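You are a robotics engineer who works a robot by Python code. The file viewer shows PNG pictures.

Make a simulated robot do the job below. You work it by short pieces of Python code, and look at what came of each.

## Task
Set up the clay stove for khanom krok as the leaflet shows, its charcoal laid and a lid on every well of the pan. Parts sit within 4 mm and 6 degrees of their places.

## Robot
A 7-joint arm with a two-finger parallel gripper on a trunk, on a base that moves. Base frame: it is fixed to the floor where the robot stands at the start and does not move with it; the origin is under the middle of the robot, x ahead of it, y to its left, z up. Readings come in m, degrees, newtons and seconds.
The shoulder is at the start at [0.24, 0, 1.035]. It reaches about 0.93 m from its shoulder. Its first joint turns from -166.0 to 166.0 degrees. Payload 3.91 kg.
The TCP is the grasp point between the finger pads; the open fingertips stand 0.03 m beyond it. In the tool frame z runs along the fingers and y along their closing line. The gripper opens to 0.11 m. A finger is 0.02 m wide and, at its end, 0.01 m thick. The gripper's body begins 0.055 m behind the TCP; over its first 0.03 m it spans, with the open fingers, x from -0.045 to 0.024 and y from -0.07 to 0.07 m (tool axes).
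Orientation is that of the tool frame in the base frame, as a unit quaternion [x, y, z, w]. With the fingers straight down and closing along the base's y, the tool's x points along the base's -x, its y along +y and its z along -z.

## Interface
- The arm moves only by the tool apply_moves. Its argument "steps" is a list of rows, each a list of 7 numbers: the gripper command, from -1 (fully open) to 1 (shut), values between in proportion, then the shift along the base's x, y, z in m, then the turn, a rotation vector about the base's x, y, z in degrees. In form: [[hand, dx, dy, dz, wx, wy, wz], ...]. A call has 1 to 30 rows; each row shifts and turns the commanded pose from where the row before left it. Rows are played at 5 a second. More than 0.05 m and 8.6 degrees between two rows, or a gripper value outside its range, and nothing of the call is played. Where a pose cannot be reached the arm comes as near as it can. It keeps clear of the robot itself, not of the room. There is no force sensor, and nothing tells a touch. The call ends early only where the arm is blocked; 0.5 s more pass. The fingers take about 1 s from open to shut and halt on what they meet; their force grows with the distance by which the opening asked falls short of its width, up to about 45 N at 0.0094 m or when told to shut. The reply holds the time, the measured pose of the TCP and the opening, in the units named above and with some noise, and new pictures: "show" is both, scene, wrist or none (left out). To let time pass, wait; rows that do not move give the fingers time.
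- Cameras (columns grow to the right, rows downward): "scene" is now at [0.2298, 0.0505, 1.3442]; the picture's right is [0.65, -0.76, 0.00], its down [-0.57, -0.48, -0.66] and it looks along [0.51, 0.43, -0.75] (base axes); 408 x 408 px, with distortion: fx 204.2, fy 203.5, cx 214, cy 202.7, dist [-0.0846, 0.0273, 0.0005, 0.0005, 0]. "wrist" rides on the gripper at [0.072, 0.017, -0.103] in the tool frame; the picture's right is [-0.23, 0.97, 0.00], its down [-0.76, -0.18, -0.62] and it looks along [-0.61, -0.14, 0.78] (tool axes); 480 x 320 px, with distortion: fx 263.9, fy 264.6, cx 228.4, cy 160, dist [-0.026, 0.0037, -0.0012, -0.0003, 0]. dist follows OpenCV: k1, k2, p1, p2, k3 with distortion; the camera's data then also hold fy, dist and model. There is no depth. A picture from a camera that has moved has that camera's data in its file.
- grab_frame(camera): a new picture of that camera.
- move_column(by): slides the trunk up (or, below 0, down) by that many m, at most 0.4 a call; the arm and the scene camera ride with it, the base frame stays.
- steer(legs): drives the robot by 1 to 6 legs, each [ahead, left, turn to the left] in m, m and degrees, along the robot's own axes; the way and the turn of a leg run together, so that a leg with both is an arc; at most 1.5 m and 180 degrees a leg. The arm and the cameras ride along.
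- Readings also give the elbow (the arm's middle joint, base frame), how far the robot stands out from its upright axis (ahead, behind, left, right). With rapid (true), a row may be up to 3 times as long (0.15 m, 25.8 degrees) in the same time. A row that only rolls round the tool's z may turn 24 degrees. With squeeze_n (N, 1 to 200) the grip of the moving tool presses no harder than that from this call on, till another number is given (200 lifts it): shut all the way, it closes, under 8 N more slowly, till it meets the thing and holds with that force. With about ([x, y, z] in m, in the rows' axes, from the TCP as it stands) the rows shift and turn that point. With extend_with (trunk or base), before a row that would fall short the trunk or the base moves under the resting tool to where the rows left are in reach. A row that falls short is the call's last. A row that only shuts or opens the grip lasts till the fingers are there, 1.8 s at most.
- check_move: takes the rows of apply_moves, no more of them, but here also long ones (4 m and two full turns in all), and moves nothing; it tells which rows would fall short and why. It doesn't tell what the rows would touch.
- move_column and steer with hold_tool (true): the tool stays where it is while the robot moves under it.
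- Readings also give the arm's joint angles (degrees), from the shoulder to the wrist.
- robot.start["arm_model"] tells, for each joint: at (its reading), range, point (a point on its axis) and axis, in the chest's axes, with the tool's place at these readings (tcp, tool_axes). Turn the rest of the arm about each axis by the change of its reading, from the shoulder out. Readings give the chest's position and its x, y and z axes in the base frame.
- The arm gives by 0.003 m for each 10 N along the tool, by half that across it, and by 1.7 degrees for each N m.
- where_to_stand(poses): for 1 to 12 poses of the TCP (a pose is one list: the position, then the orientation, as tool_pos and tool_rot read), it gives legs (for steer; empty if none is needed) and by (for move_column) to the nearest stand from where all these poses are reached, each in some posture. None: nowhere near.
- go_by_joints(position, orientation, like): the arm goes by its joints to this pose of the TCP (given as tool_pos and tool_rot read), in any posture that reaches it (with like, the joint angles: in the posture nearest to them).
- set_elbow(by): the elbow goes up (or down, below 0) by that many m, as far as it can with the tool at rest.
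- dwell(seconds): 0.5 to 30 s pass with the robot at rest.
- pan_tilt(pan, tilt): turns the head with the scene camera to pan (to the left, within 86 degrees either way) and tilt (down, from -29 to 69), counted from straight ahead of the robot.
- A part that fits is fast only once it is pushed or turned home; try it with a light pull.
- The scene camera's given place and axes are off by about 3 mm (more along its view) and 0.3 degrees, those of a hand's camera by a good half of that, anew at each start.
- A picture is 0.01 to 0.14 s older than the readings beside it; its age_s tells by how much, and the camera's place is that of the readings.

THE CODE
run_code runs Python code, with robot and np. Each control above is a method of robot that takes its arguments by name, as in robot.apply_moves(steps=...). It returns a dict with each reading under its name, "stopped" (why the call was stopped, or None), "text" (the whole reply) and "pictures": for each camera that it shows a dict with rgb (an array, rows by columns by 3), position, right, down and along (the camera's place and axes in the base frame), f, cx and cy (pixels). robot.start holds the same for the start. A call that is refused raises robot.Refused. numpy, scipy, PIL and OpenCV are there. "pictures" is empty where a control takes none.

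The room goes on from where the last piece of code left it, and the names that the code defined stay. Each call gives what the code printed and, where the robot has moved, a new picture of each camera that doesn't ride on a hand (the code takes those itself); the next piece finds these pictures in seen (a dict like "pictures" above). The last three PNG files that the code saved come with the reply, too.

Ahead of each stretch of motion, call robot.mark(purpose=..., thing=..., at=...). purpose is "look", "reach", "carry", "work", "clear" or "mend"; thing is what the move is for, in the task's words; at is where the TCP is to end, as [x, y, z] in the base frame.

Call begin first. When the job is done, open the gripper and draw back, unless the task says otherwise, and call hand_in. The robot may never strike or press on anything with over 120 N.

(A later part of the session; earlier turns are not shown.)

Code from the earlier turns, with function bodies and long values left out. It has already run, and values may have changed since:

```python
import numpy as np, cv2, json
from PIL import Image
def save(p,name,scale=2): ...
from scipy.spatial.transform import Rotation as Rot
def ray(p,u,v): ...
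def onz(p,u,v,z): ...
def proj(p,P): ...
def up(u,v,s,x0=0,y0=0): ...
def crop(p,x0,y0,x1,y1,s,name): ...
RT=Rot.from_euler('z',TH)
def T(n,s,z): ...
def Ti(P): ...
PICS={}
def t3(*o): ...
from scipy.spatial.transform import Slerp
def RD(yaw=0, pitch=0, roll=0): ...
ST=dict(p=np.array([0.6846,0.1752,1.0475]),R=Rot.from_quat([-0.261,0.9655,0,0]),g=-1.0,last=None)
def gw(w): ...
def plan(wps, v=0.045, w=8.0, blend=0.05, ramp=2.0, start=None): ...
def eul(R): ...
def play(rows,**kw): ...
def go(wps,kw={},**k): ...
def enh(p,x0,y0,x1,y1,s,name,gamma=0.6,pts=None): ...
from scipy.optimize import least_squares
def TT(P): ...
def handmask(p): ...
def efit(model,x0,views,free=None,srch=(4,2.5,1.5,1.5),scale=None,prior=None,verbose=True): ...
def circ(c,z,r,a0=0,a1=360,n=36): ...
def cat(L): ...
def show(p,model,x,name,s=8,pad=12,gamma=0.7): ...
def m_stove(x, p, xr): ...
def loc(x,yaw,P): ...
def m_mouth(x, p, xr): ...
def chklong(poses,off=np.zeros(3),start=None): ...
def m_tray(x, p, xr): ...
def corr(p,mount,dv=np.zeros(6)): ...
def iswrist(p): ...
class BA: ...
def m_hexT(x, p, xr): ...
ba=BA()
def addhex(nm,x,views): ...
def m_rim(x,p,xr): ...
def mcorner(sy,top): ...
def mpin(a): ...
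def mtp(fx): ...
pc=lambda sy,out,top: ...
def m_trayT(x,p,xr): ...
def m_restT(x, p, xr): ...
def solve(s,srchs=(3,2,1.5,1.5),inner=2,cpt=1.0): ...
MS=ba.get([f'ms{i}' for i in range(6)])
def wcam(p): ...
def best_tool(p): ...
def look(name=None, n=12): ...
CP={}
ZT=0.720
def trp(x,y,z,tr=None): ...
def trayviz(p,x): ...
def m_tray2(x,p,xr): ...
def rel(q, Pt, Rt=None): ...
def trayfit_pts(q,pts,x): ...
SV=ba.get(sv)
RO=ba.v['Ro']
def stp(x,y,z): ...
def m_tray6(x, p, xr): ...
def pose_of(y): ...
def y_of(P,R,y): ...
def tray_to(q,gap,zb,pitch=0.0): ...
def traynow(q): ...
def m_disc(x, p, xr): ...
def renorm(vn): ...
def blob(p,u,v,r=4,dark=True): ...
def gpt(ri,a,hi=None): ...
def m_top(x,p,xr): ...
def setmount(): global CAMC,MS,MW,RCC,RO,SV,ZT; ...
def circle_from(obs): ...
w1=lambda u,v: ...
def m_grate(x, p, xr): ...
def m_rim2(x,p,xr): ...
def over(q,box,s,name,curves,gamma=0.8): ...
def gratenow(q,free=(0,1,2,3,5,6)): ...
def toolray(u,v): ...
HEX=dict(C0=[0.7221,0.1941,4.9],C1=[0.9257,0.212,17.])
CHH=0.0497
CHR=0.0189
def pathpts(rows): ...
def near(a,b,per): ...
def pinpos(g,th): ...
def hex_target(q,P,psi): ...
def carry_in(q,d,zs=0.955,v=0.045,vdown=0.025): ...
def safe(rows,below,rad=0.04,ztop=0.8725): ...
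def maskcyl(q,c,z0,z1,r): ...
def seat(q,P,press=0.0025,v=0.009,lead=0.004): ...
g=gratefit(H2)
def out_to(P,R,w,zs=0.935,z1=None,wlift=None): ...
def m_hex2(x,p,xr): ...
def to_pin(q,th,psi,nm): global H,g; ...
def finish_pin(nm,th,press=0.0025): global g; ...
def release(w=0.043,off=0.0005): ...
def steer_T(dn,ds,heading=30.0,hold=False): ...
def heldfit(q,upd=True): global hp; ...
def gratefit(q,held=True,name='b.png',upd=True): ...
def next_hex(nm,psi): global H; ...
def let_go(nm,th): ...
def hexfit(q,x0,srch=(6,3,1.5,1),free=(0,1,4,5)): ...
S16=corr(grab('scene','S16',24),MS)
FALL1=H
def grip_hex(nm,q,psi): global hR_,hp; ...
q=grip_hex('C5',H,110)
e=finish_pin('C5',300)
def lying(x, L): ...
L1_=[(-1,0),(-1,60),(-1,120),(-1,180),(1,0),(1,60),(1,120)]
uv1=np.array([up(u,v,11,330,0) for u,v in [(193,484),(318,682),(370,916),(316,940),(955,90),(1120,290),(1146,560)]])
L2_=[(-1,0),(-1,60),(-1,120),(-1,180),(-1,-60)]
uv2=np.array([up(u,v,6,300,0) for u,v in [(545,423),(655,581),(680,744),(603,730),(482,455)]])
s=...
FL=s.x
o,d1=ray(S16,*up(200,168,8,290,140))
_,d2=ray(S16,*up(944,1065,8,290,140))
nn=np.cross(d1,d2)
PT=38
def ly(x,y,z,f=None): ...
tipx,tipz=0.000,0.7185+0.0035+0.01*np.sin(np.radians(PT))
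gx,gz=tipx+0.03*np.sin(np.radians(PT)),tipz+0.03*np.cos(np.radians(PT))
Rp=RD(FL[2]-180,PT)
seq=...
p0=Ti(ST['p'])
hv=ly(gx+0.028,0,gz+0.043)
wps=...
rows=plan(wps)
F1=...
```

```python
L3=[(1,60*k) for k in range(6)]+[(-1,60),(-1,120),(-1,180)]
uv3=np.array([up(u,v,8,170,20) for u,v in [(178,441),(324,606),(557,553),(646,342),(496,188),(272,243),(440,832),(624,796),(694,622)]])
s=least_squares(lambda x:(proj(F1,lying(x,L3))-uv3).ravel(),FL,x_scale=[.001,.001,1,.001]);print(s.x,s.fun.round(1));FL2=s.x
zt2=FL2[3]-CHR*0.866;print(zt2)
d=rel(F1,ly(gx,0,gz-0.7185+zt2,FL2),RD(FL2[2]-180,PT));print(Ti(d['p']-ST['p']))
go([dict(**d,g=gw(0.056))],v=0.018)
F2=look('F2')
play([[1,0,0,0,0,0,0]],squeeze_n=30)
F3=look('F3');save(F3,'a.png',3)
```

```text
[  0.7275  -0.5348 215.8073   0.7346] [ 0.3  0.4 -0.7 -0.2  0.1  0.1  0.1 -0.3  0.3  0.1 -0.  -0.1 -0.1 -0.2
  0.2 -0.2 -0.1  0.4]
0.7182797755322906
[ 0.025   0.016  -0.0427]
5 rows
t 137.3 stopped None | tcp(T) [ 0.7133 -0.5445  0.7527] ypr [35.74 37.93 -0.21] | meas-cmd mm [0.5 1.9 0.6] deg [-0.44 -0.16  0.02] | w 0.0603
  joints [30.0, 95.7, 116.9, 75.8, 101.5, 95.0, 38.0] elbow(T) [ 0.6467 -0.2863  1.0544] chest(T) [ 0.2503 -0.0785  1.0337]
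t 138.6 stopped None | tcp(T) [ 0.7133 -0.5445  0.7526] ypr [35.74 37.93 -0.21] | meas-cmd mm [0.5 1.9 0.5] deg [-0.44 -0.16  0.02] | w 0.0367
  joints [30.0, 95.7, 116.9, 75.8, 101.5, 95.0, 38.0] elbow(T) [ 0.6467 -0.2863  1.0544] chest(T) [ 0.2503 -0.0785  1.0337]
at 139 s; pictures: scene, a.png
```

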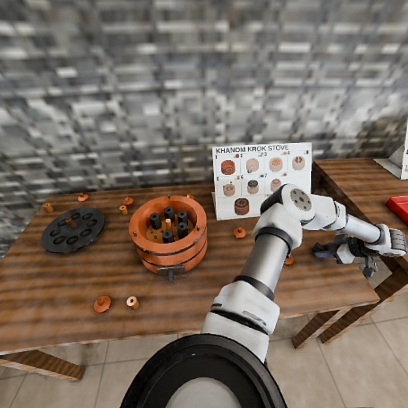

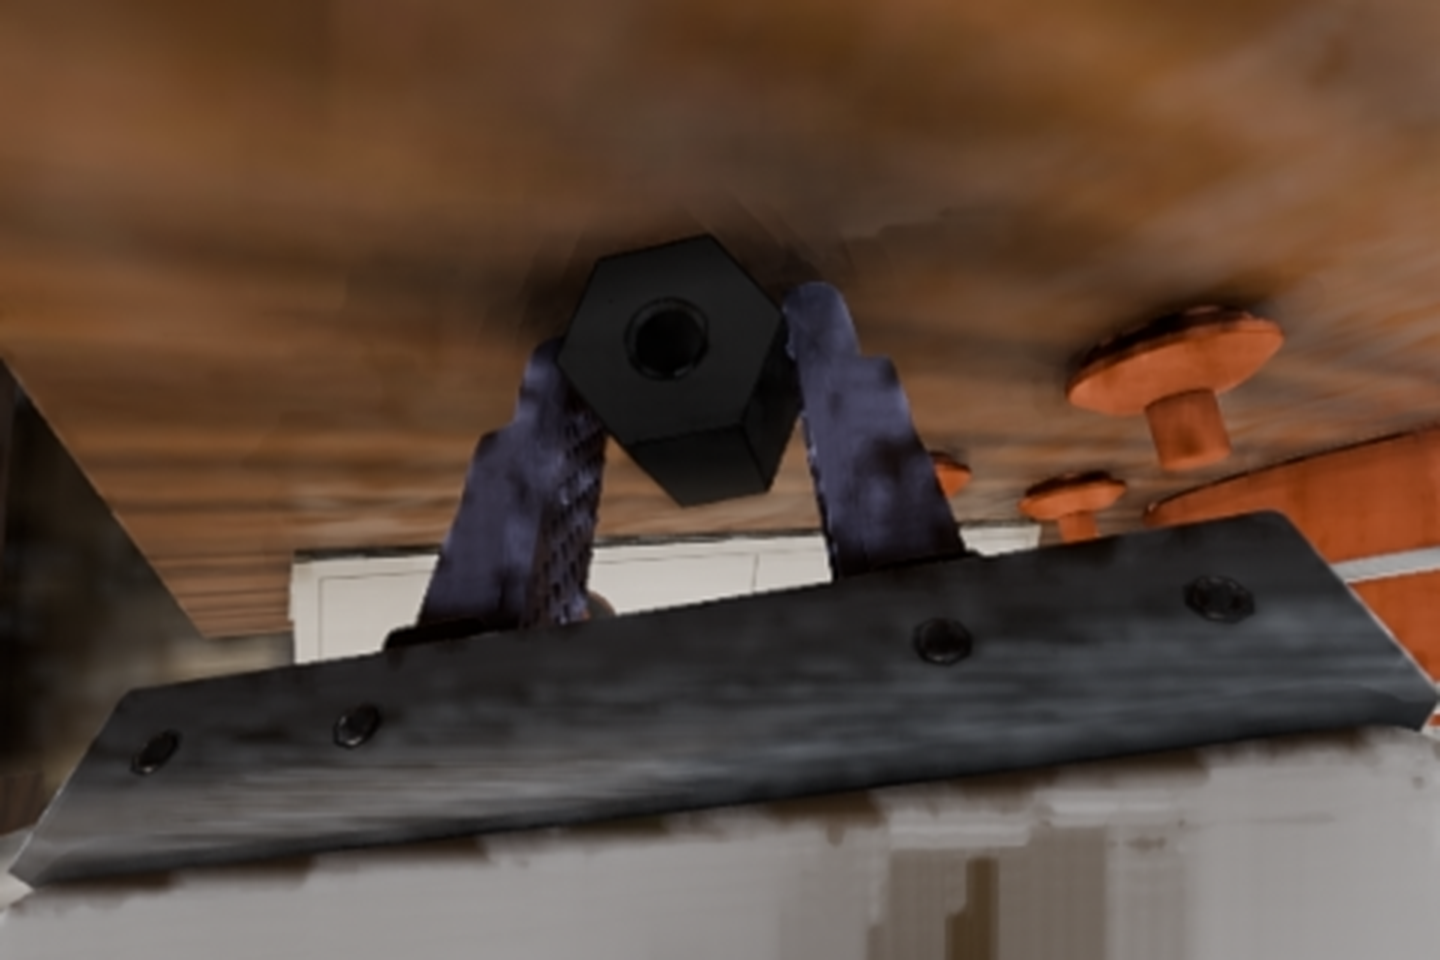

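```python
L4=[(1,60*k) for k in range(6)]+[(-1,60),(-1,120)]
uv4=np.array([up(u,v,3) for u,v in [(557,360),(630,444),(741,424),(783,317),(708,234),(598,259),(683,507),(768,490)]])
s=least_squares(lambda x:(proj(F3,lying(x,L4))-uv4).ravel(),FL2,x_scale=[.001,.001,1,.001]);print(s.x,s.fun.round(1));FL3=s.x
# piece frame: z along the axis to the top end, x to a corner, origin at the bottom end
az=TT([np.cos(np.radians(FL3[2])),np.sin(np.radians(FL3[2])),0]);ax=np.cross([0,0,1],az);Rpc=Rot.from_matrix(np.c_[ax,np.cross(az,ax),az])
hp=F3['tR'].inv().apply(ly(-CHH/2,0,FL3[3],FL3)-F3['tp']);hR_=F3['tR'].inv()*Rpc;print(hp,hR_.as_matrix().round(3))
Rt=RD(88,-52);zax=(Rt*hR_).apply([0,0,1]);cr=np.cross(zax,[0,0,1]);Rt=Rot.from_rotvec(cr)*Rt;print(eul(Rt),(Rt*hR_).apply([0,0,1]))
PS=np.array([0.635,-0.30])
d=rel(F3,T(*PS,0.719+0.012)-Rt.apply(hp),Rt);print(Ti(d['p']))
p0=Ti(ST['p'])
wps=[dict(p=T(p0[0],p0[1],0.815),v=0.025,b=0.03),dict(p=T(0.665,-0.40,0.835),R=RD(62,-8),b=0.08),dict(p=d['p']+[0,0,0.035],R=d['R'],b=0.015),dict(p=d['p'],v=0.02)]
rows=plan(wps,w=7.5);c=robot.check_move(steps=rows);print(len(rows),c['text'])
if 'every row' in c['text']:
    robot.mark(purpose='mend',thing='fallen charcoal, stood upright',at=list(d['p']-[0,0,0.012]))
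    play(rows);F4=look('F4',16)
    def hexv(q):
        P=q['tp']+q['tR'].apply(hp);R=q['tR']*hR_
        return np.array([P+R.apply([CHR*np.cos(a),CHR*np.sin(a),z]) for z in (0,CHH) for a in np.radians(60*np.arange(6))])
    enh(F4,120,20,340,210,6,'a.png',0.55,proj(F4,hexv(F4)))
```

```text
[  0.729   -0.5343 215.8317   0.7345] [-0.   0.4 -2.1  0.4  0.1 -0.3  0.4 -0.9  0.9  0.5  1.   0.4 -0.2 -0.7
 -0.1 -0. ]
[-0.0243 -0.0002  0.0405] [[-0.001 -0.615  0.789]
 [-1.    -0.002 -0.003]
 [ 0.003 -0.789 -0.615]]
[ 87.81 -52.08  -0.25] [ 0. -0.  1.]
[ 0.6348 -0.2842  0.7756]
20 every row is in reach
t 143.0 stopped None | tcp(T) [ 0.6342 -0.2831  0.7776] ypr [ 87.63 -51.95  -0.11] | meas-cmd mm [-0.6  1.   2. ] deg [-0.    0.17  0.12] | w 0.0367
  joints [-67.7, 68.7, 108.4, 138.3, 96.7, 45.9, 26.8] elbow(T) [0.5098 0.2141 0.8953] chest(T) [ 0.2503 -0.0785  1.0333]
at 143 s; pictures: scene, a.png
```

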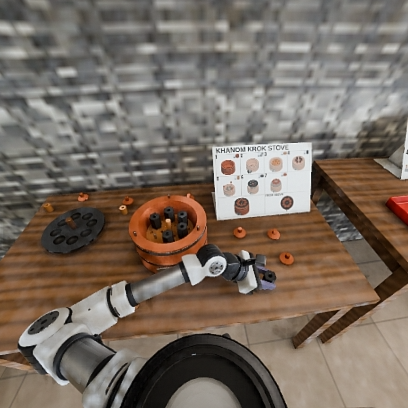

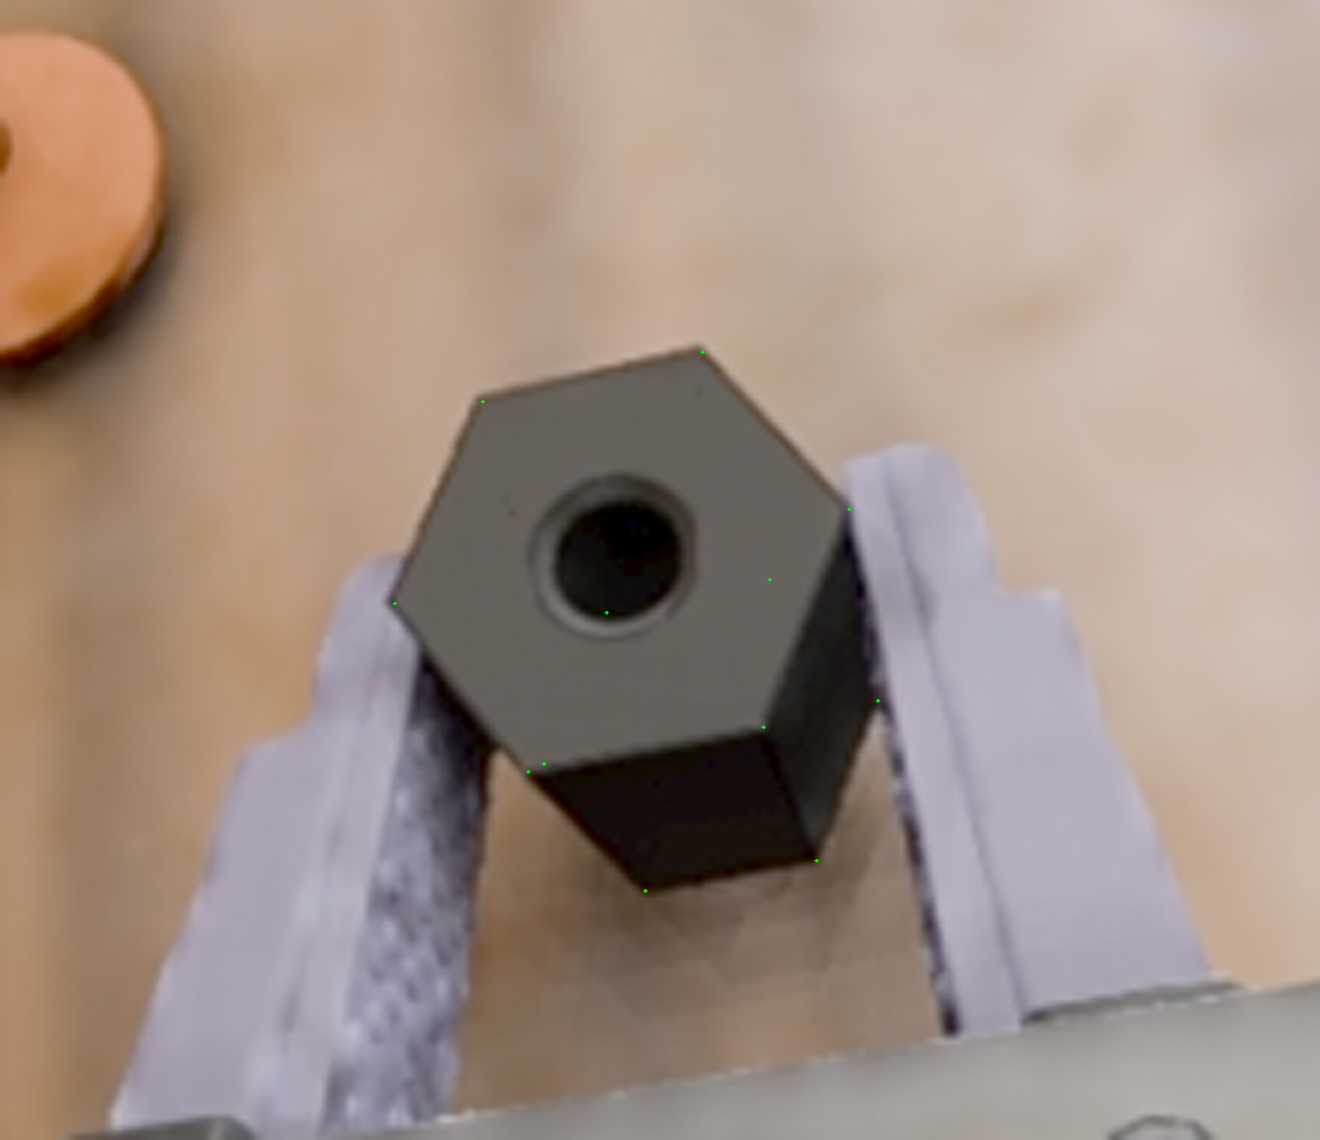

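```python
b=Ti(F4['tp']+F4['tR'].apply(hp));print(b)
go([dict(p=ST['p']+[0,0,0.7180-b[2]])],v=0.006)
release(0.06)
F5=look('F5')
yw=eul(F4['tR'])[0]+30
x=hexfit(F5,[b[0],b[1],0,CHH,CHR,yw],(4,2));HEX['C4']=[x[0],x[1],x[5]]
p0=Ti(ST['p'])
rows=plan([dict(p=T(p0[0],p0[1]+0.02,p0[2]+0.04),v=0.025,b=0.015),dict(p=T(x[0],x[1]+0.005,0.83),R=RD(near(x[5],118,60)-6,-10),b=0.01),dict(p=T(x[0],x[1],0.82),R=RD(near(x[5],118,60)))])
c=robot.check_move(steps=rows);print(len(rows),c['text'])
if 'every row' in c['text']:
    robot.mark(purpose='reach',thing='charcoal',at=list(T(x[0],x[1],0.775)))
    play(rows);H=look('C4a2');save(H,'a.png',2)
```

```text
[ 0.6346 -0.3     0.7333]
5 rows
t 144.2 stopped None | tcp(T) [ 0.6342 -0.2838  0.7611] ypr [ 87.86 -51.93   0.  ] | meas-cmd mm [-0.7  0.4  0.8] deg [0.02 0.24 0.27] | w 0.0367
  joints [-67.9, 67.9, 110.9, 137.1, 97.9, 44.8, 28.3] elbow(T) [0.5034 0.2112 0.8866] chest(T) [ 0.2503 -0.0785  1.0333]
t 145.1 stopped None | tcp(T) [ 0.6341 -0.2839  0.7611] ypr [ 87.86 -51.93   0.  ] | meas-cmd mm [-0.7  0.3  0.8] deg [0.02 0.24 0.27] | w 0.0596
  joints [-67.9, 67.9, 110.9, 137.1, 98.0, 44.8, 28.3] elbow(T) [0.5034 0.2112 0.8866] chest(T) [ 0.2503 -0.0785  1.0333]
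fit [  0.634   -0.2997   0.7695   0.0497   0.0188 117.3876] n 78 med 0.176
12 every row is in reach
t 147.9 stopped None | tcp(T) [ 0.6332 -0.2985  0.8205] ypr [117.84  -0.03   0.11] | meas-cmd mm [-0.8  1.2  0.5] deg [-0.08  0.08  0.45] | w 0.0596
  joints [-28.1, 93.1, 93.1, 131.7, 89.6, 85.7, -41.6] elbow(T) [0.6848 0.0555 1.052 ] chest(T) [ 0.2504 -0.0776  1.0353]
at 148 s; pictures: scene, a.png
```

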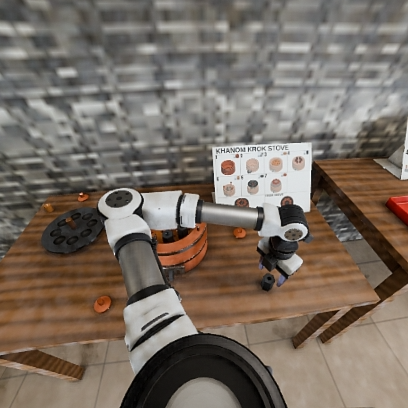

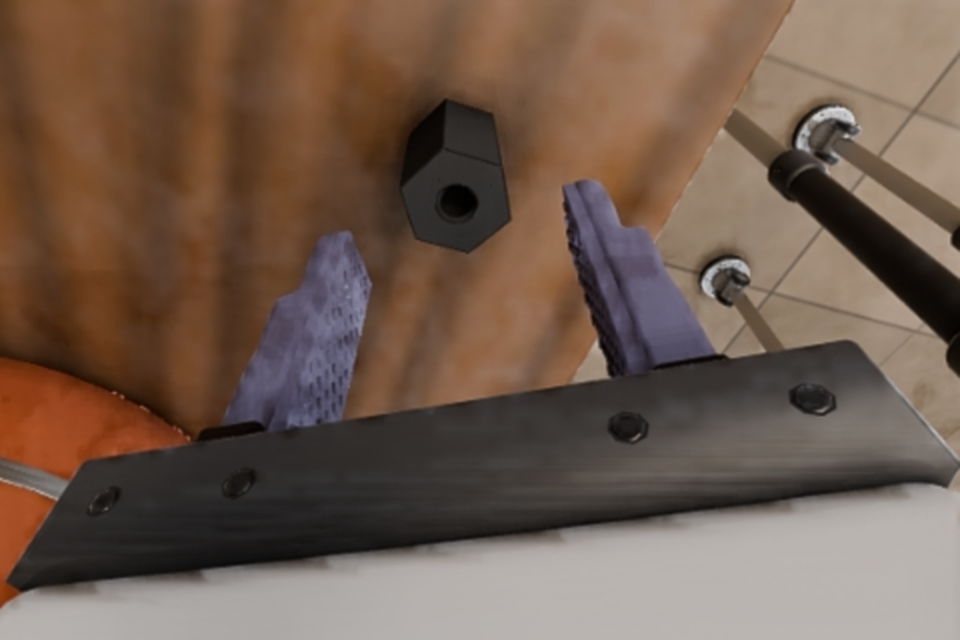

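```python
bt=lambda l:Ti([*l['robot x, y, heading'][:2],0])
for qq,uv,s_ in [(H,(826,132),2),(H,(725,278),2),(CP['G1'],(1308,190),3),(CP['G2'],(1360,160),3)]:
    P=Ti(onz(qq,*up(*uv,s_),0.01));print(P,'from base',P-bt(qq['read']))
def rayT(qq,u,v,s_):
    o,d=ray(qq,*up(u,v,s_));return Ti(o)-bt(qq['read']),Ti(d)
def tri2(*rs):
    A=np.zeros((3,3));b=np.zeros(3)
    for o,d in rs: M=np.eye(3)-np.outer(d,d);A+=M;b+=M@o
    X=np.linalg.solve(A,b);return X,[np.linalg.norm((np.eye(3)-np.outer(d,d))@(X-o)).round(4) for o,d in rs]
print(tri2(rayT(CP['G1'],1290,252,3),rayT(CP['G2'],1360,220,3),rayT(CP['G4'],1405,255,3)))
Hstand=H
q=grip_hex('C4',H,118)
to_pin(q,120,SV[2]+120,'C4')
```

```text
[-0.0492 -0.2356  0.01  ] from base [-0.1549 -0.1585  0.01  ]
[-0.047   0.0815  0.01  ] from base [-0.1527  0.1585  0.01  ]
[-0.1148  0.408   0.01  ] from base [-0.1544  0.1494  0.01  ]
[-0.1133  0.4016  0.01  ] from base [-0.153   0.1429  0.01  ]
(array([0.1159, 0.1672, 0.3546]), [np.float64(0.0023), np.float64(0.0016), np.float64(0.0007)])
fit [  0.6344  -0.2981   0.7695   0.0497   0.019  117.3749] n 88 med 0.139
  step [ 0.001   0.0002 -0.0459] 117.37491163382397
4 rows
t 149.2 stopped None | tcp(T) [ 0.6341 -0.299   0.7722] ypr [117.59   0.11   0.03] | meas-cmd mm [-0.9  0.5 -1.9] deg [0.1  0.16 0.64] | w 0.0498
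  joints [-27.5, 90.2, 100.0, 130.7, 96.3, 82.4, -41.4] elbow(T) [0.6861 0.0562 1.0313] chest(T) [ 0.2504 -0.0776  1.0353]
t 150.1 stopped None | tcp(T) [ 0.6341 -0.299   0.772 ] ypr [117.59   0.11   0.03] | meas-cmd mm [-0.8  0.4 -2.1] deg [0.1  0.16 0.64] | w 0.0325
  joints [-27.5, 90.1, 100.0, 130.7, 96.4, 82.4, -41.4] elbow(T) [0.6861 0.0562 1.0313] chest(T) [ 0.2504 -0.0776  1.0353]
fit [  0.6346  -0.2984   0.7695   0.0497   0.0188 117.004 ] n 56 med 0.21
  bottom in tool [0.     0.0002 0.0529]
  rows 17 gap over rim 0.03 every row is in reach
t 154.0 stopped None | tcp(T) [0.8173 0.0474 0.8855] ypr [118.31   0.08   0.14] | meas-cmd mm [-0.7  1.6  0. ] deg [0.02 0.25 0.13] | w 0.0324
  joints [-68.8, 94.8, 85.3, 106.4, 84.0, 93.2, 23.5] elbow(T) [0.5132 0.2445 1.0674] chest(T) [ 0.2504 -0.0776  1.0348]
  held: rigid [0.8177 0.0478 0.8332] fit [0.8176 0.0482 0.8325] 118.4 0.14 41
fit [ 0.8429 -0.0007 28.5148  0.8007  0.083   0.      0.    ] n 34 med 0.224
  pin-bottom [-0.001  -0.0003 -0.032 ]
at 154 s; pictures: scene, b.png
```

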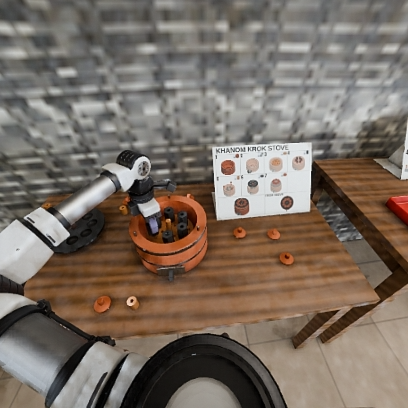

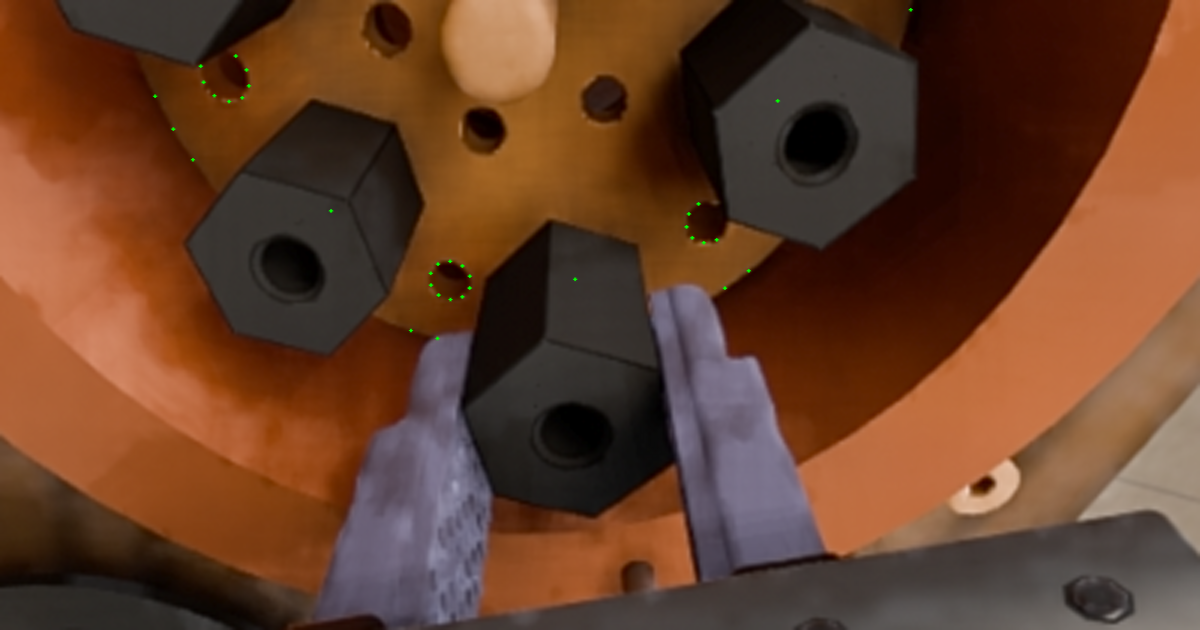

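```python
e=finish_pin('C4',120)
PINR=0.1139;PINH=0.015
def rimfit(q,verbose=False,free=(0,1,2)):
    def mr(x,p,xr): return cat([circ(x,x[2],x[3],n=120),circ(x,x[2],x[4],n=120)])
    x=efit(mr,[0.8435,-0.002,0.8585,RO,0.0978],[q],free=[0,1],srch=(6,3),verbose=False)
    return efit(mr,x,[q],free=free,srch=(2,1.2,1.2),verbose=verbose),mr
tiles=[]
for nm in ['G5','C0c','C3c','C2c','C4c','C5c','C1c','top1']:
    qq=CP[nm];x,mr=rimfit(qq);print(nm,x[:3],len(efit.fun),np.median(abs(efit.fun)).round(2))
    for a in (0,120,240):
        P=loc(x,SV[2]+a,[[PINR,0,x[2]+PINH]])[0];uv=proj(qq,T(*P))[0]
        if 14<uv[0]<465 and 14<uv[1]<200 and not handmask(qq)[int(uv[1]),int(uv[0])]:
            x0,y0=int(uv[0])-14,int(uv[1])-14;t=enh(qq,x0,y0,x0+28,y0+28,10,None,0.9,np.r_[[uv],proj(qq,TT(circ(P,P[2],0.00225,n=12)[0]))]).copy()
            cv2.putText(t,f'{nm} {a}',(5,20),0,0.7,(255,255,0),2);tiles.append(t)
while len(tiles)%5: tiles.append(tiles[0]*0)
Image.fromarray(np.vstack([np.hstack(tiles[i:i+5]) for i in range(0,len(tiles),5)])).save('a.png')
```

```text
offset [-0.001  -0.0003 -0.032 ]
6 rows
t 155.6 stopped None | tcp(T) [0.8166 0.0461 0.8553] ypr [118.42   0.08   0.14] | meas-cmd mm [-0.3  0.5  4.3] deg [0.02 0.25 0.24] | w 0.0324
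  joints [-68.9, 92.7, 88.4, 107.2, 86.8, 91.0, 23.0] elbow(T) [0.513  0.2425 1.0532] chest(T) [ 0.2498 -0.0776  1.035 ]
  held: rigid [0.8157 0.0465 0.8015] fit [0.8158 0.0467 0.8013] 118.7 0.18 50
fit [ 0.843  -0.0012 28.9768  0.8008  0.083   0.      0.    ] n 28 med 0.169
  seated error [-0.0005 -0.0004  0.0006]
G5 [ 0.8428 -0.0024  0.8585] 95 0.21
C0c [ 0.843  -0.002   0.8584] 74 0.25
C3c [ 0.843  -0.0032  0.8583] 99 0.3
C2c [ 0.8434 -0.0021  0.8578] 102 0.28
C4c [ 0.8422 -0.0016  0.8589] 73 0.25
C5c [ 0.8421 -0.0018  0.8583] 101 0.31
C1c [ 0.8436 -0.0022  0.8585] 75 0.21
top1 [ 0.8443 -0.0025  0.8577] 81 0.22
at 156 s; pictures: scene, b.png, a.png
```

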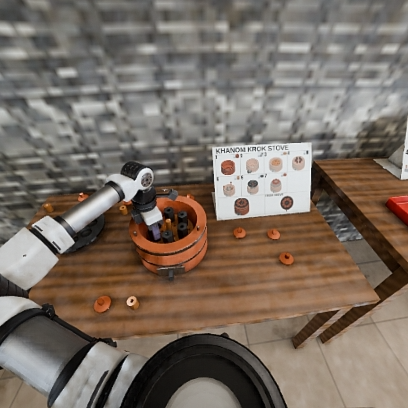

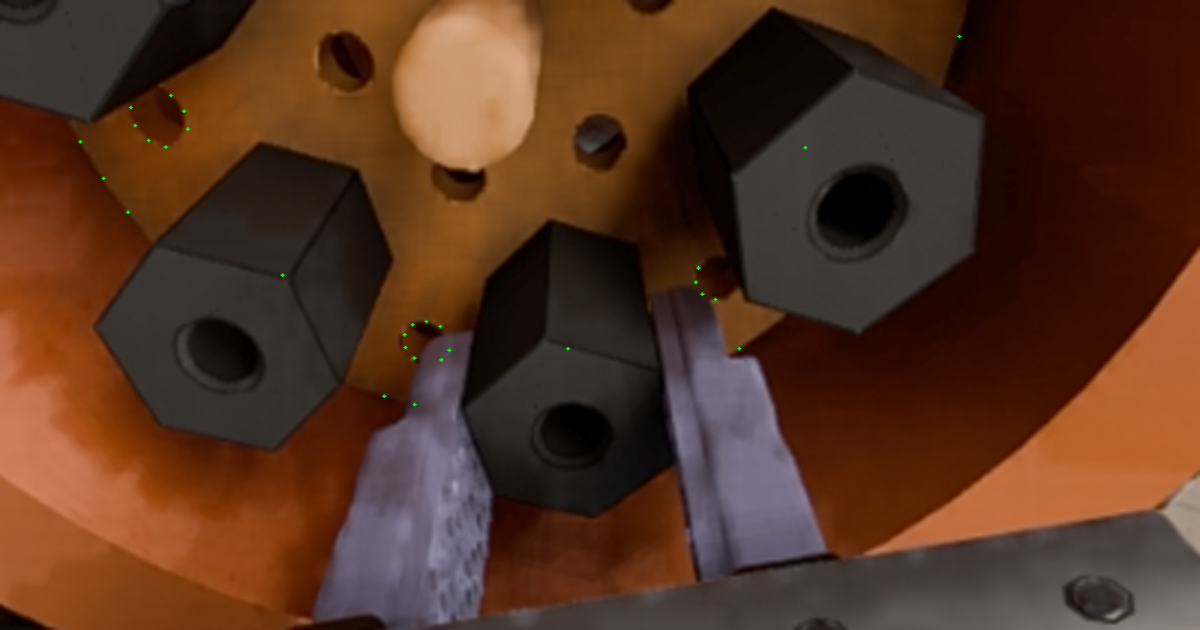

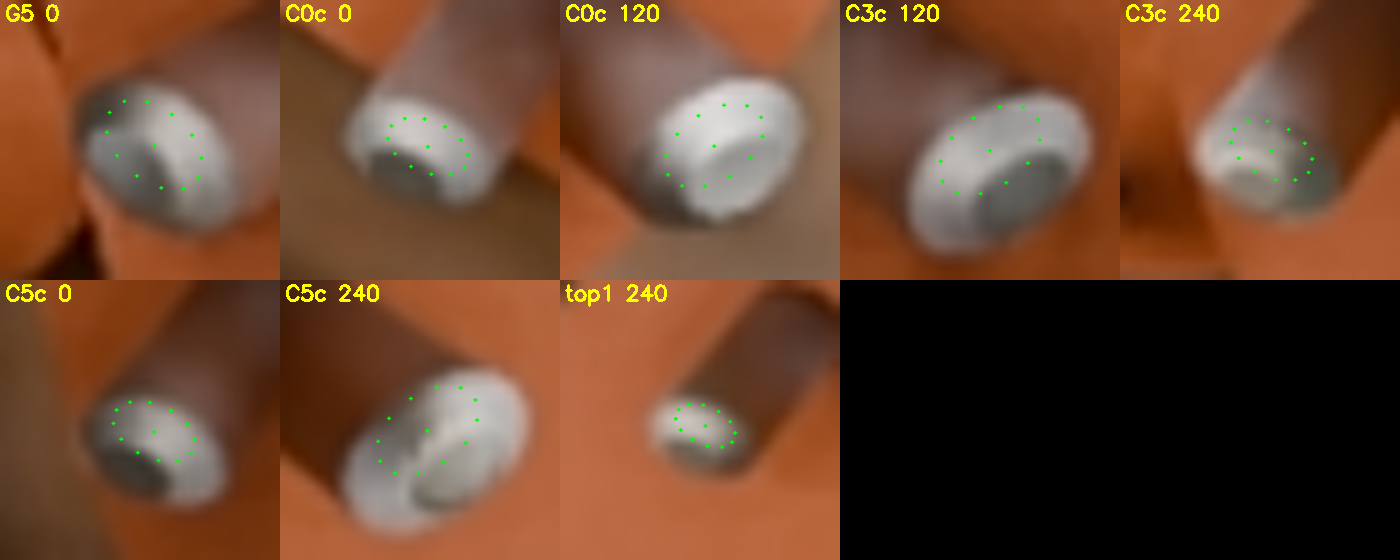

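```python
obs=[('G5',0,-26,22),('C0c',0,-24,31),('C0c',120,24,34),('C3c',120,32,40),('C3c',240,-22,37),('C5c',0,-24,40),('C5c',240,28,45),('top1',240,-9,30)]
RF={nm:rimfit(CP[nm])[0] for nm in set(o[0] for o in obs)}
def pp(nm,a,r,yw,h): x=RF[nm];return proj(CP[nm],T(*loc(x,yw+a,[[r,0,x[2]+h]])[0]))[0]
s=least_squares(lambda y:np.concatenate([pp(nm,a,*y)-pp(nm,a,PINR,SV[2],PINH)-np.array([du,dv])/10 for nm,a,du,dv in obs]),[PINR,SV[2],0.017],x_scale=[.001,1,.001]);print(s.x,s.fun.round(1))
PINR,SYAW,PINH=s.x;SC=np.array([0.8430,-0.0022,0.8584])
RH,RR,RHO=0.0302,0.0144,0.0045
def m_rest(x,p,xr): return m_restT(x,p,xr)   # n,s,zbottom,h,R,rhole
REST={'R0':[0.6306,0.1177]}
S3c=ba.cam('S3')
for nm,uv,vs in [('R1',(434,586),['G5']),('R2',(217,579),[])]:
    c=Ti(onz(S3c,*up(*uv,3),0.75))
    x=efit(m_rest,[c[0],c[1],ZT,RH,RR,RHO],[S3c,ba.cam('S13'),S16],free=[0,1],srch=(2,1));REST[nm]=list(x[:2]);print(nm,c)
x=efit(m_rest,[*REST['R1'],ZT,RH,RR,RHO],[CP['G5']],free=[0,1],srch=(4,2,1));REST['R1']=list(x[:2])
if abs(e[2])<0.0025:
    let_go('C4',120)
    r_=REST['R0'];rows=out_to([r_[0],r_[1],0.805],RD(110),0.055)
    if safe(rows,0.03):
        robot.mark(purpose='reach',thing='clay rest',at=list(T(r_[0],r_[1],0.757)))
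        play(rows);H=look('R0a',16);save(H,'a.png',3)
```

```text
[ 0.1133 -1.3811  0.0184] [-0.3  0.  -0.3 -0.   0.3 -0.  -0.1  0.2  0.5 -0.   0.6 -0.3  0.2 -0.2
 -0.4  0.1]
fit [1.0522 0.2176 0.7198 0.0302 0.0144 0.0045] n 124 med 0.113
R1 [1.0514 0.2149 0.75  ]
fit [1.1229 0.5799 0.7198 0.0302 0.0144 0.0045] n 64 med 0.158
R2 [1.1209 0.5765 0.75  ]
fit [1.0512 0.2171 0.7198 0.0302 0.0144 0.0045] n 44 med 0.275
t 156.5 stopped None | tcp(T) [0.8171 0.0458 0.8552] ypr [118.42  -0.13  -0.39] | meas-cmd mm [0.1 0.3 0.9] deg [ 0.09 -0.32  0.24] | w 0.0434
  joints [-69.2, 92.7, 88.3, 107.6, 87.1, 90.6, 22.9] elbow(T) [0.5115 0.2436 1.0542] chest(T) [ 0.2509 -0.0774  1.0348]
  rows 12 gap over rim 0.032 every row is in reach
t 159.4 stopped None | tcp(T) [0.6321 0.1191 0.8059] ypr [110.12  -0.07  -0.15] | meas-cmd mm [1.5 1.4 0.9] deg [-0.01 -0.16  0.12] | w 0.0555
  joints [-102.7, 86.5, 92.6, 134.4, 94.4, 90.5, 37.9] elbow(T) [0.3055 0.2801 1.0088] chest(T) [ 0.2494 -0.078   1.034 ]
at 159 s; pictures: scene, c.png, a.png
```

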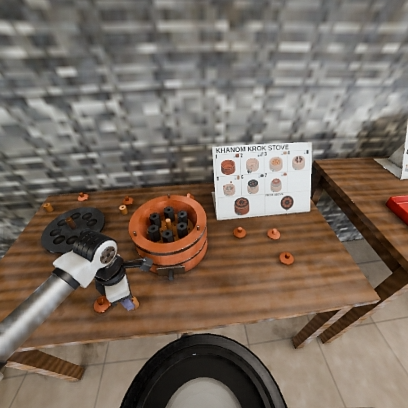

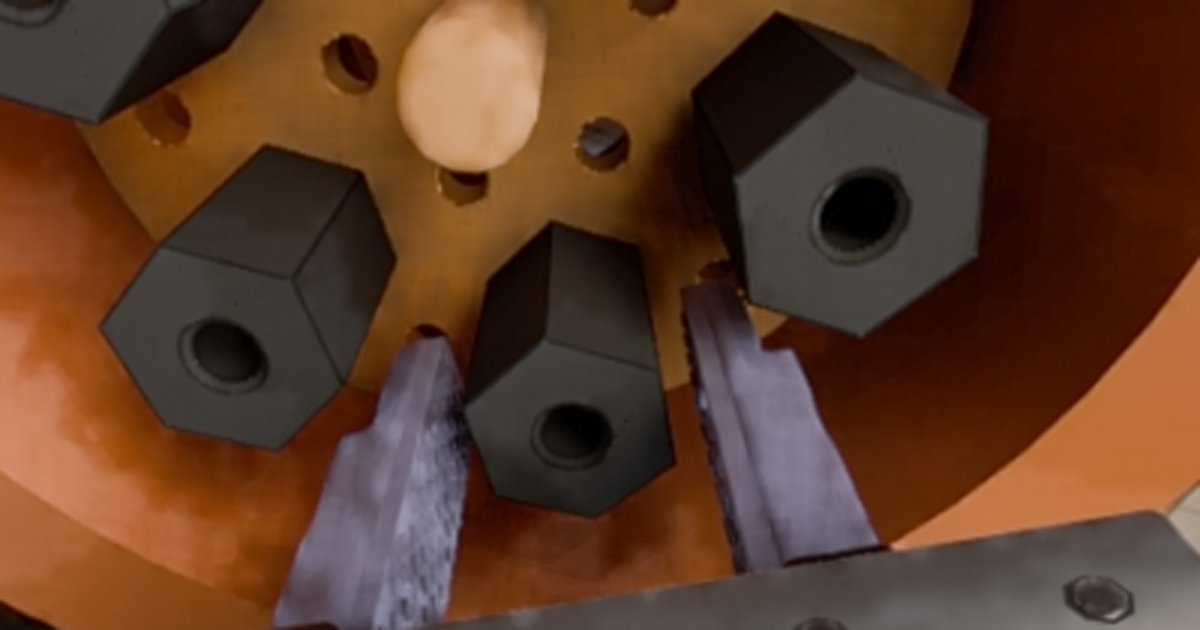

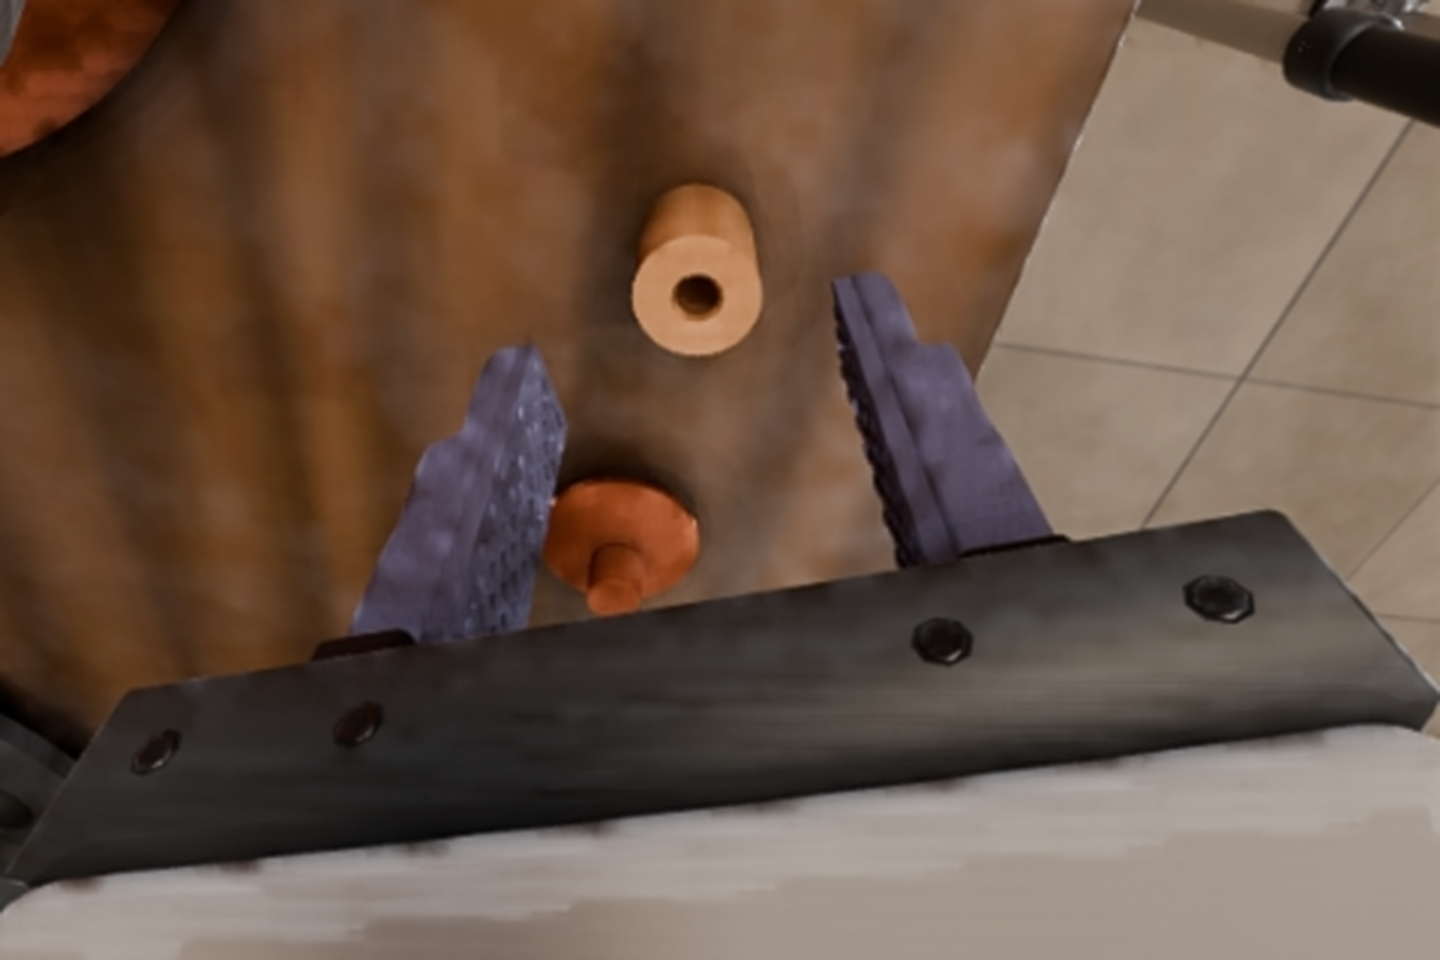

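```python
def m_rest2(x,p,xr):
    cam=Ti(p['position']);az=np.degrees(np.arctan2(xr[1]-cam[1],xr[0]-cam[0]))
    return cat([circ(x,x[2]+x[3],x[4],n=36),circ(x,x[2]+x[3],x[5],n=18),circ(x,x[2],x[4],az+105,az+255,16)])
def restfit(q,c,zb=None,srch=(6,3,1.5),free=(0,1,4,5)):
    x=efit(m_rest,[c[0],c[1],ZT if zb is None else zb,RH,RR,RHO],[q],free=[0,1],srch=srch,verbose=False)
    return efit(m_rest2,x,[q],free=free,srch=(1.2,1))
def grip_rest(nm,q,R=None,hgt=0.0375):
    global hp,hR_
    x=restfit(q,REST[nm]);med=np.median(abs(efit.fun));assert med<0.35 and abs(x[4]-RR)<0.0007,(x,med)
    R=q['tR'] if R is None else R
    tz=R.apply([0,0,1]);P=T(x[0],x[1],ZT+hgt-0.02)-tz*0.02
    d=rel(q,P,R);print('  step',Ti(d['p']-ST['p']))
    go([dict(**d,g=gw(0.046))],v=0.025)
    play([[1,0,0,0,0,0,0]],squeeze_n=40)
    q2=look(nm+'b',16);t=Ti(q2['tp']+q2['tR'].apply([0,0,0.02]));x2=restfit(q2,t[:2])
    hp=q2['tR'].inv().apply(T(x2[0],x2[1],ZT)-q2['tp']);hR_=q2['tR'].inv()*RT
    print('  bottom in tool',hp);show(q2,m_rest2,x2,'a.png',10);assert 0.026<ST['last']['grip_width']<0.030
    return q2
def rimpin(x,a): return loc(x,SYAW+a,[[PINR,0,x[2]]])[0]
def rest_target(q,P,dyaw):
    Rt=RT*Rot.from_euler('z',dyaw,degrees=True)*hR_.inv();return rel(q,T(*P)-Rt.apply(hp),Rt)
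def restlook(nm,a):
    global hp,H,g
    H=look(nm,16);b=Ti(H['tp']+H['tR'].apply(hp))
    x=efit(m_rest2,[b[0],b[1],b[2],RH,RR,RHO],[H],free=[0,1,2],srch=(2,1,1),verbose=False);med=np.median(abs(efit.fun))
    print('  held rigid',b,'fit',x[:3],med.round(2),len(efit.fun),'w',ST['last']['grip_width'])
    if med<0.3 and np.abs(x[:3]-b).max()<0.004: b=b+0.5*(x[:3]-b);hp=H['tR'].inv().apply(T(*b)-H['tp'])
    maskcyl(H,b,b[2]-.001,b[2]+RH+.001,RR+.0015)
    g,mr=rimfit(H,True);ok=efit.obs[0][2];P=rimpin(g,a);print('  pin-bottom',P-b)
    enh(H,0,0,480,240,3,'b.png',0.8,np.r_[proj(H,mr(g,H,g)[0])[ok],proj(H,[T(*(rimpin(g,k)+[0,0,z])) for k in (0,120,240) for z in (0,PINH)])]);return P-b
q=grip_rest('R0',H)
P=rimpin(SC,240);d=rest_target(q,P+[0,0,PINH+0.008],-45)
p0=Ti(ST['p']);e_=Ti(d['p'])
rows=plan([dict(p=T(p0[0],p0[1],0.83),v=0.035,b=0.04),dict(p=T(0.665,0.04,0.935),R=Slerp([0,1],Rot.concatenate([ST['R'],d['R']]))(0.4),b=0.06),dict(p=T(e_[0],e_[1],0.945),R=d['R'],b=0.015),dict(p=d['p'],v=0.015)])
if safe(rows,hp[2],ztop=0.877):
    robot.mark(purpose='carry',thing='clay rest',at=list(T(P[0],P[1],P[2]+hp[2])))
    play(rows);restlook('R0c',240)
```

```text
fit [0.6307 0.1192 0.7198 0.0302 0.0142 0.0051] n 65 med 0.118
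  step [-0.0014  0.0002 -0.0485]
4 rows
t 160.6 stopped None | tcp(T) [0.63   0.1196 0.7573] ypr [110.12  -0.25   0.03] | meas-cmd mm [0.8 1.7 0.8] deg [-0.25 -0.06  0.12] | w 0.0462
  joints [-103.1, 83.8, 100.1, 133.4, 101.4, 86.9, 38.4] elbow(T) [0.3034 0.2751 0.9878] chest(T) [ 0.2494 -0.078   1.034 ]
t 161.8 stopped None | tcp(T) [0.6293 0.1176 0.756 ] ypr [110.12  -0.25   0.03] | meas-cmd mm [ 0.1 -0.3 -0.5] deg [-0.25 -0.06  0.12] | w 0.0251
  joints [-103.1, 83.8, 100.2, 133.5, 101.5, 86.9, 38.3] elbow(T) [0.3043 0.2766 0.9885] chest(T) [ 0.2494 -0.078   1.034 ]
fit [0.6291 0.1182 0.7198 0.0302 0.0143 0.0046] n 48 med 0.229
  bottom in tool [ 0.0002 -0.      0.0371]
Traceback (most recent call last):
  File "code81", line 32, in <module>
    q=grip_rest('R0',H)
  File "code81", line 18, in grip_rest
    print('  bottom in tool',hp);show(q2,m_rest2,x2,'a.png',10);assert 0.026<ST['last']['grip_width']<0.030
                                                                       ^^^^^^^^^^^^^^^^^^^^^^^^^^^^^^^^^^^^
AssertionError
at 162 s; pictures: scene, a.png
```

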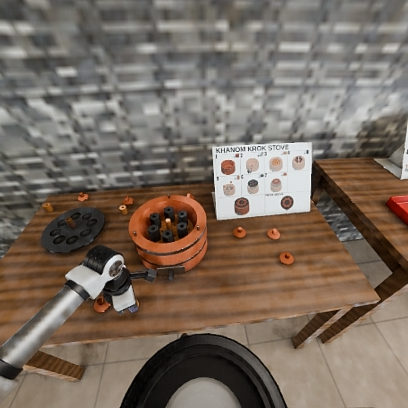

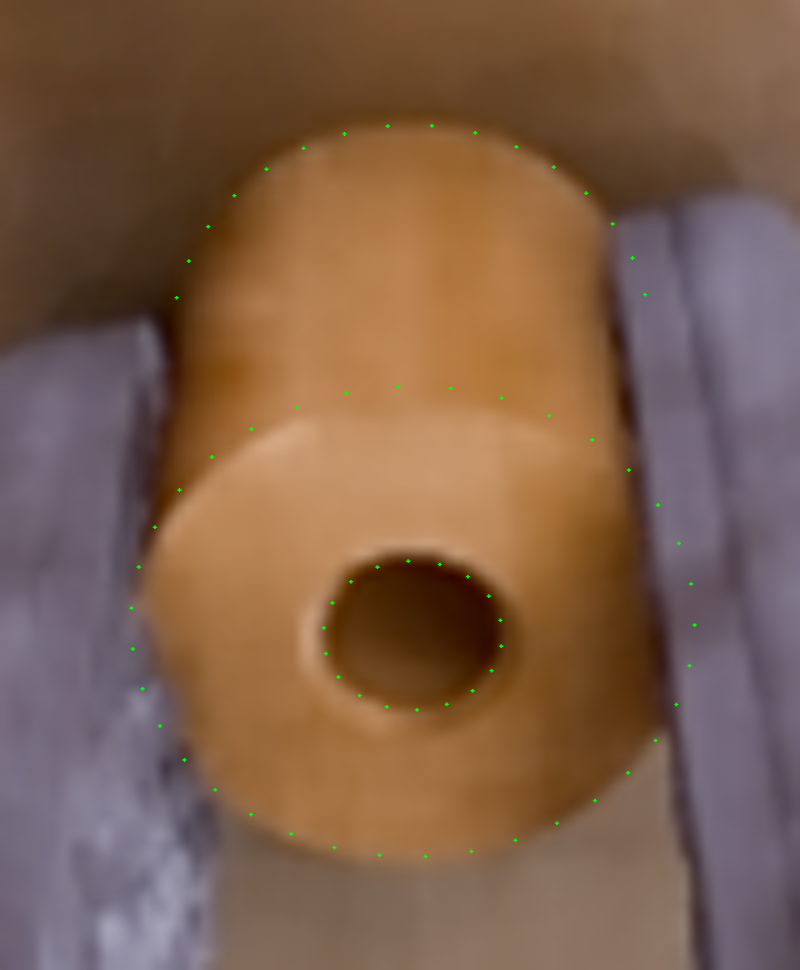

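```python
q=CP['R0b']
x=efit(m_rest2,[0.6291,0.1182,ZT,0.0315,0.0142,0.0046],[q],free=[0,1,3,4,5],srch=(2,1.2,1));xa=efit(m_rest2,[0.6307,0.1192,ZT,0.0315,0.0142,0.0051],[CP['R0a']],free=[0,1,3,4,5],srch=(1.2,1))
RH=float((x[3]+xa[3])/2);RR=0.0142;hp=q['tR'].inv().apply(T(x[0],x[1],ZT)-q['tp']);print(RH,hp)
def grip_rest(nm,q,R=None,hgt=0.0375):
    global hp,hR_
    x=restfit(q,REST[nm]);med=np.median(abs(efit.fun));assert med<0.35 and abs(x[4]-RR)<0.0007,(x,med)
    R=q['tR'] if R is None else R
    tz=R.apply([0,0,1]);P=T(x[0],x[1],ZT+hgt-0.02)-tz*0.02
    d=rel(q,P,R);print('  step',Ti(d['p']-ST['p']))
    go([dict(**d,g=gw(0.046))],v=0.025)
    play([[1,0,0,0,0,0,0]],squeeze_n=40)
    q2=look(nm+'b',16);t=Ti(q2['tp']+q2['tR'].apply([0,0,0.02]));x2=restfit(q2,t[:2])
    hp=q2['tR'].inv().apply(T(x2[0],x2[1],ZT)-q2['tp']);hR_=q2['tR'].inv()*RT
    print('  bottom in tool',hp);show(q2,m_rest2,x2,'a.png',10);assert 0.024<ST['last']['grip_width']<0.030
    return q2
def rimpin(x,a): return loc(x,SYAW+a,[[PINR,0,x[2]]])[0]
def rest_target(q,P,dyaw):
    Rt=RT*Rot.from_euler('z',dyaw,degrees=True)*hR_.inv();return rel(q,T(*P)-Rt.apply(hp),Rt)
def restlook(nm,a):
    global hp,H,g
    H=look(nm,16);b=Ti(H['tp']+H['tR'].apply(hp))
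    x=efit(m_rest2,[b[0],b[1],b[2],RH,RR,RHO],[H],free=[0,1,2],srch=(2,1,1),verbose=False);med=np.median(abs(efit.fun))
    print('  held rigid',b,'fit',x[:3],med.round(2),len(efit.fun),'w',ST['last']['grip_width'])
    if med<0.3 and np.abs(x[:3]-b).max()<0.004: b=b+0.5*(x[:3]-b);hp=H['tR'].inv().apply(T(*b)-H['tp'])
    maskcyl(H,b,b[2]-.001,b[2]+RH+.001,RR+.0015)
    g,mr=rimfit(H,True);ok=efit.obs[0][2];P=rimpin(g,a);print('  pin-bottom',P-b)
    enh(H,0,0,480,240,3,'b.png',0.8,np.r_[proj(H,mr(g,H,g)[0])[ok],proj(H,[T(*(rimpin(g,k)+[0,0,z])) for k in (0,120,240) for z in (0,PINH)])]);return P-b
P=rimpin(SC,240);d=rest_target(q,P+[0,0,PINH+0.009],-45)
p0=Ti(ST['p']);e_=Ti(d['p'])
rows=plan([dict(p=T(p0[0],p0[1],0.83),v=0.035,b=0.04),dict(p=T(0.665,0.04,0.935),R=Slerp([0,1],Rot.concatenate([ST['R'],d['R']]))(0.4),b=0.06),dict(p=T(e_[0],e_[1],0.947),R=d['R'],b=0.015),dict(p=d['p'],v=0.015)])
if safe(rows,hp[2],ztop=0.876):
    robot.mark(purpose='carry',thing='clay rest',at=list(T(P[0],P[1],P[2]+hp[2])))
    play(rows);restlook('R0c',240)
```

```text
fit [0.6293 0.1177 0.7198 0.0315 0.0139 0.0042] n 48 med 0.155
fit [0.6308 0.1186 0.7198 0.0316 0.0141 0.0052] n 64 med 0.093
0.031547021287793214 [ 0.0007 -0.      0.0371]
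  rows 13 gap over rim 0.009 every row is in reach
t 164.7 stopped None | tcp(T) [ 0.7857 -0.0989  0.923 ] ypr [65.43 -0.09 -0.24] | meas-cmd mm [ 1.2 -0.2  0.5] deg [-0.18 -0.18  0.43] | w 0.0247
  joints [-55.9, 96.8, 80.1, 115.2, 79.6, 95.7, 53.9] elbow(T) [0.5793 0.1981 1.0814] chest(T) [ 0.251  -0.0787  1.0356]
  held rigid [ 0.7863 -0.1003  0.886 ] fit [ 0.7866 -0.0996  0.8849] 0.19 48 w 0.0247
fit [ 0.8438 -0.0022  0.8584  0.1285  0.0978] n 75 med 0.164
  pin-bottom [-0.0016  0.001  -0.027 ]
at 165 s; pictures: scene, b.png
```

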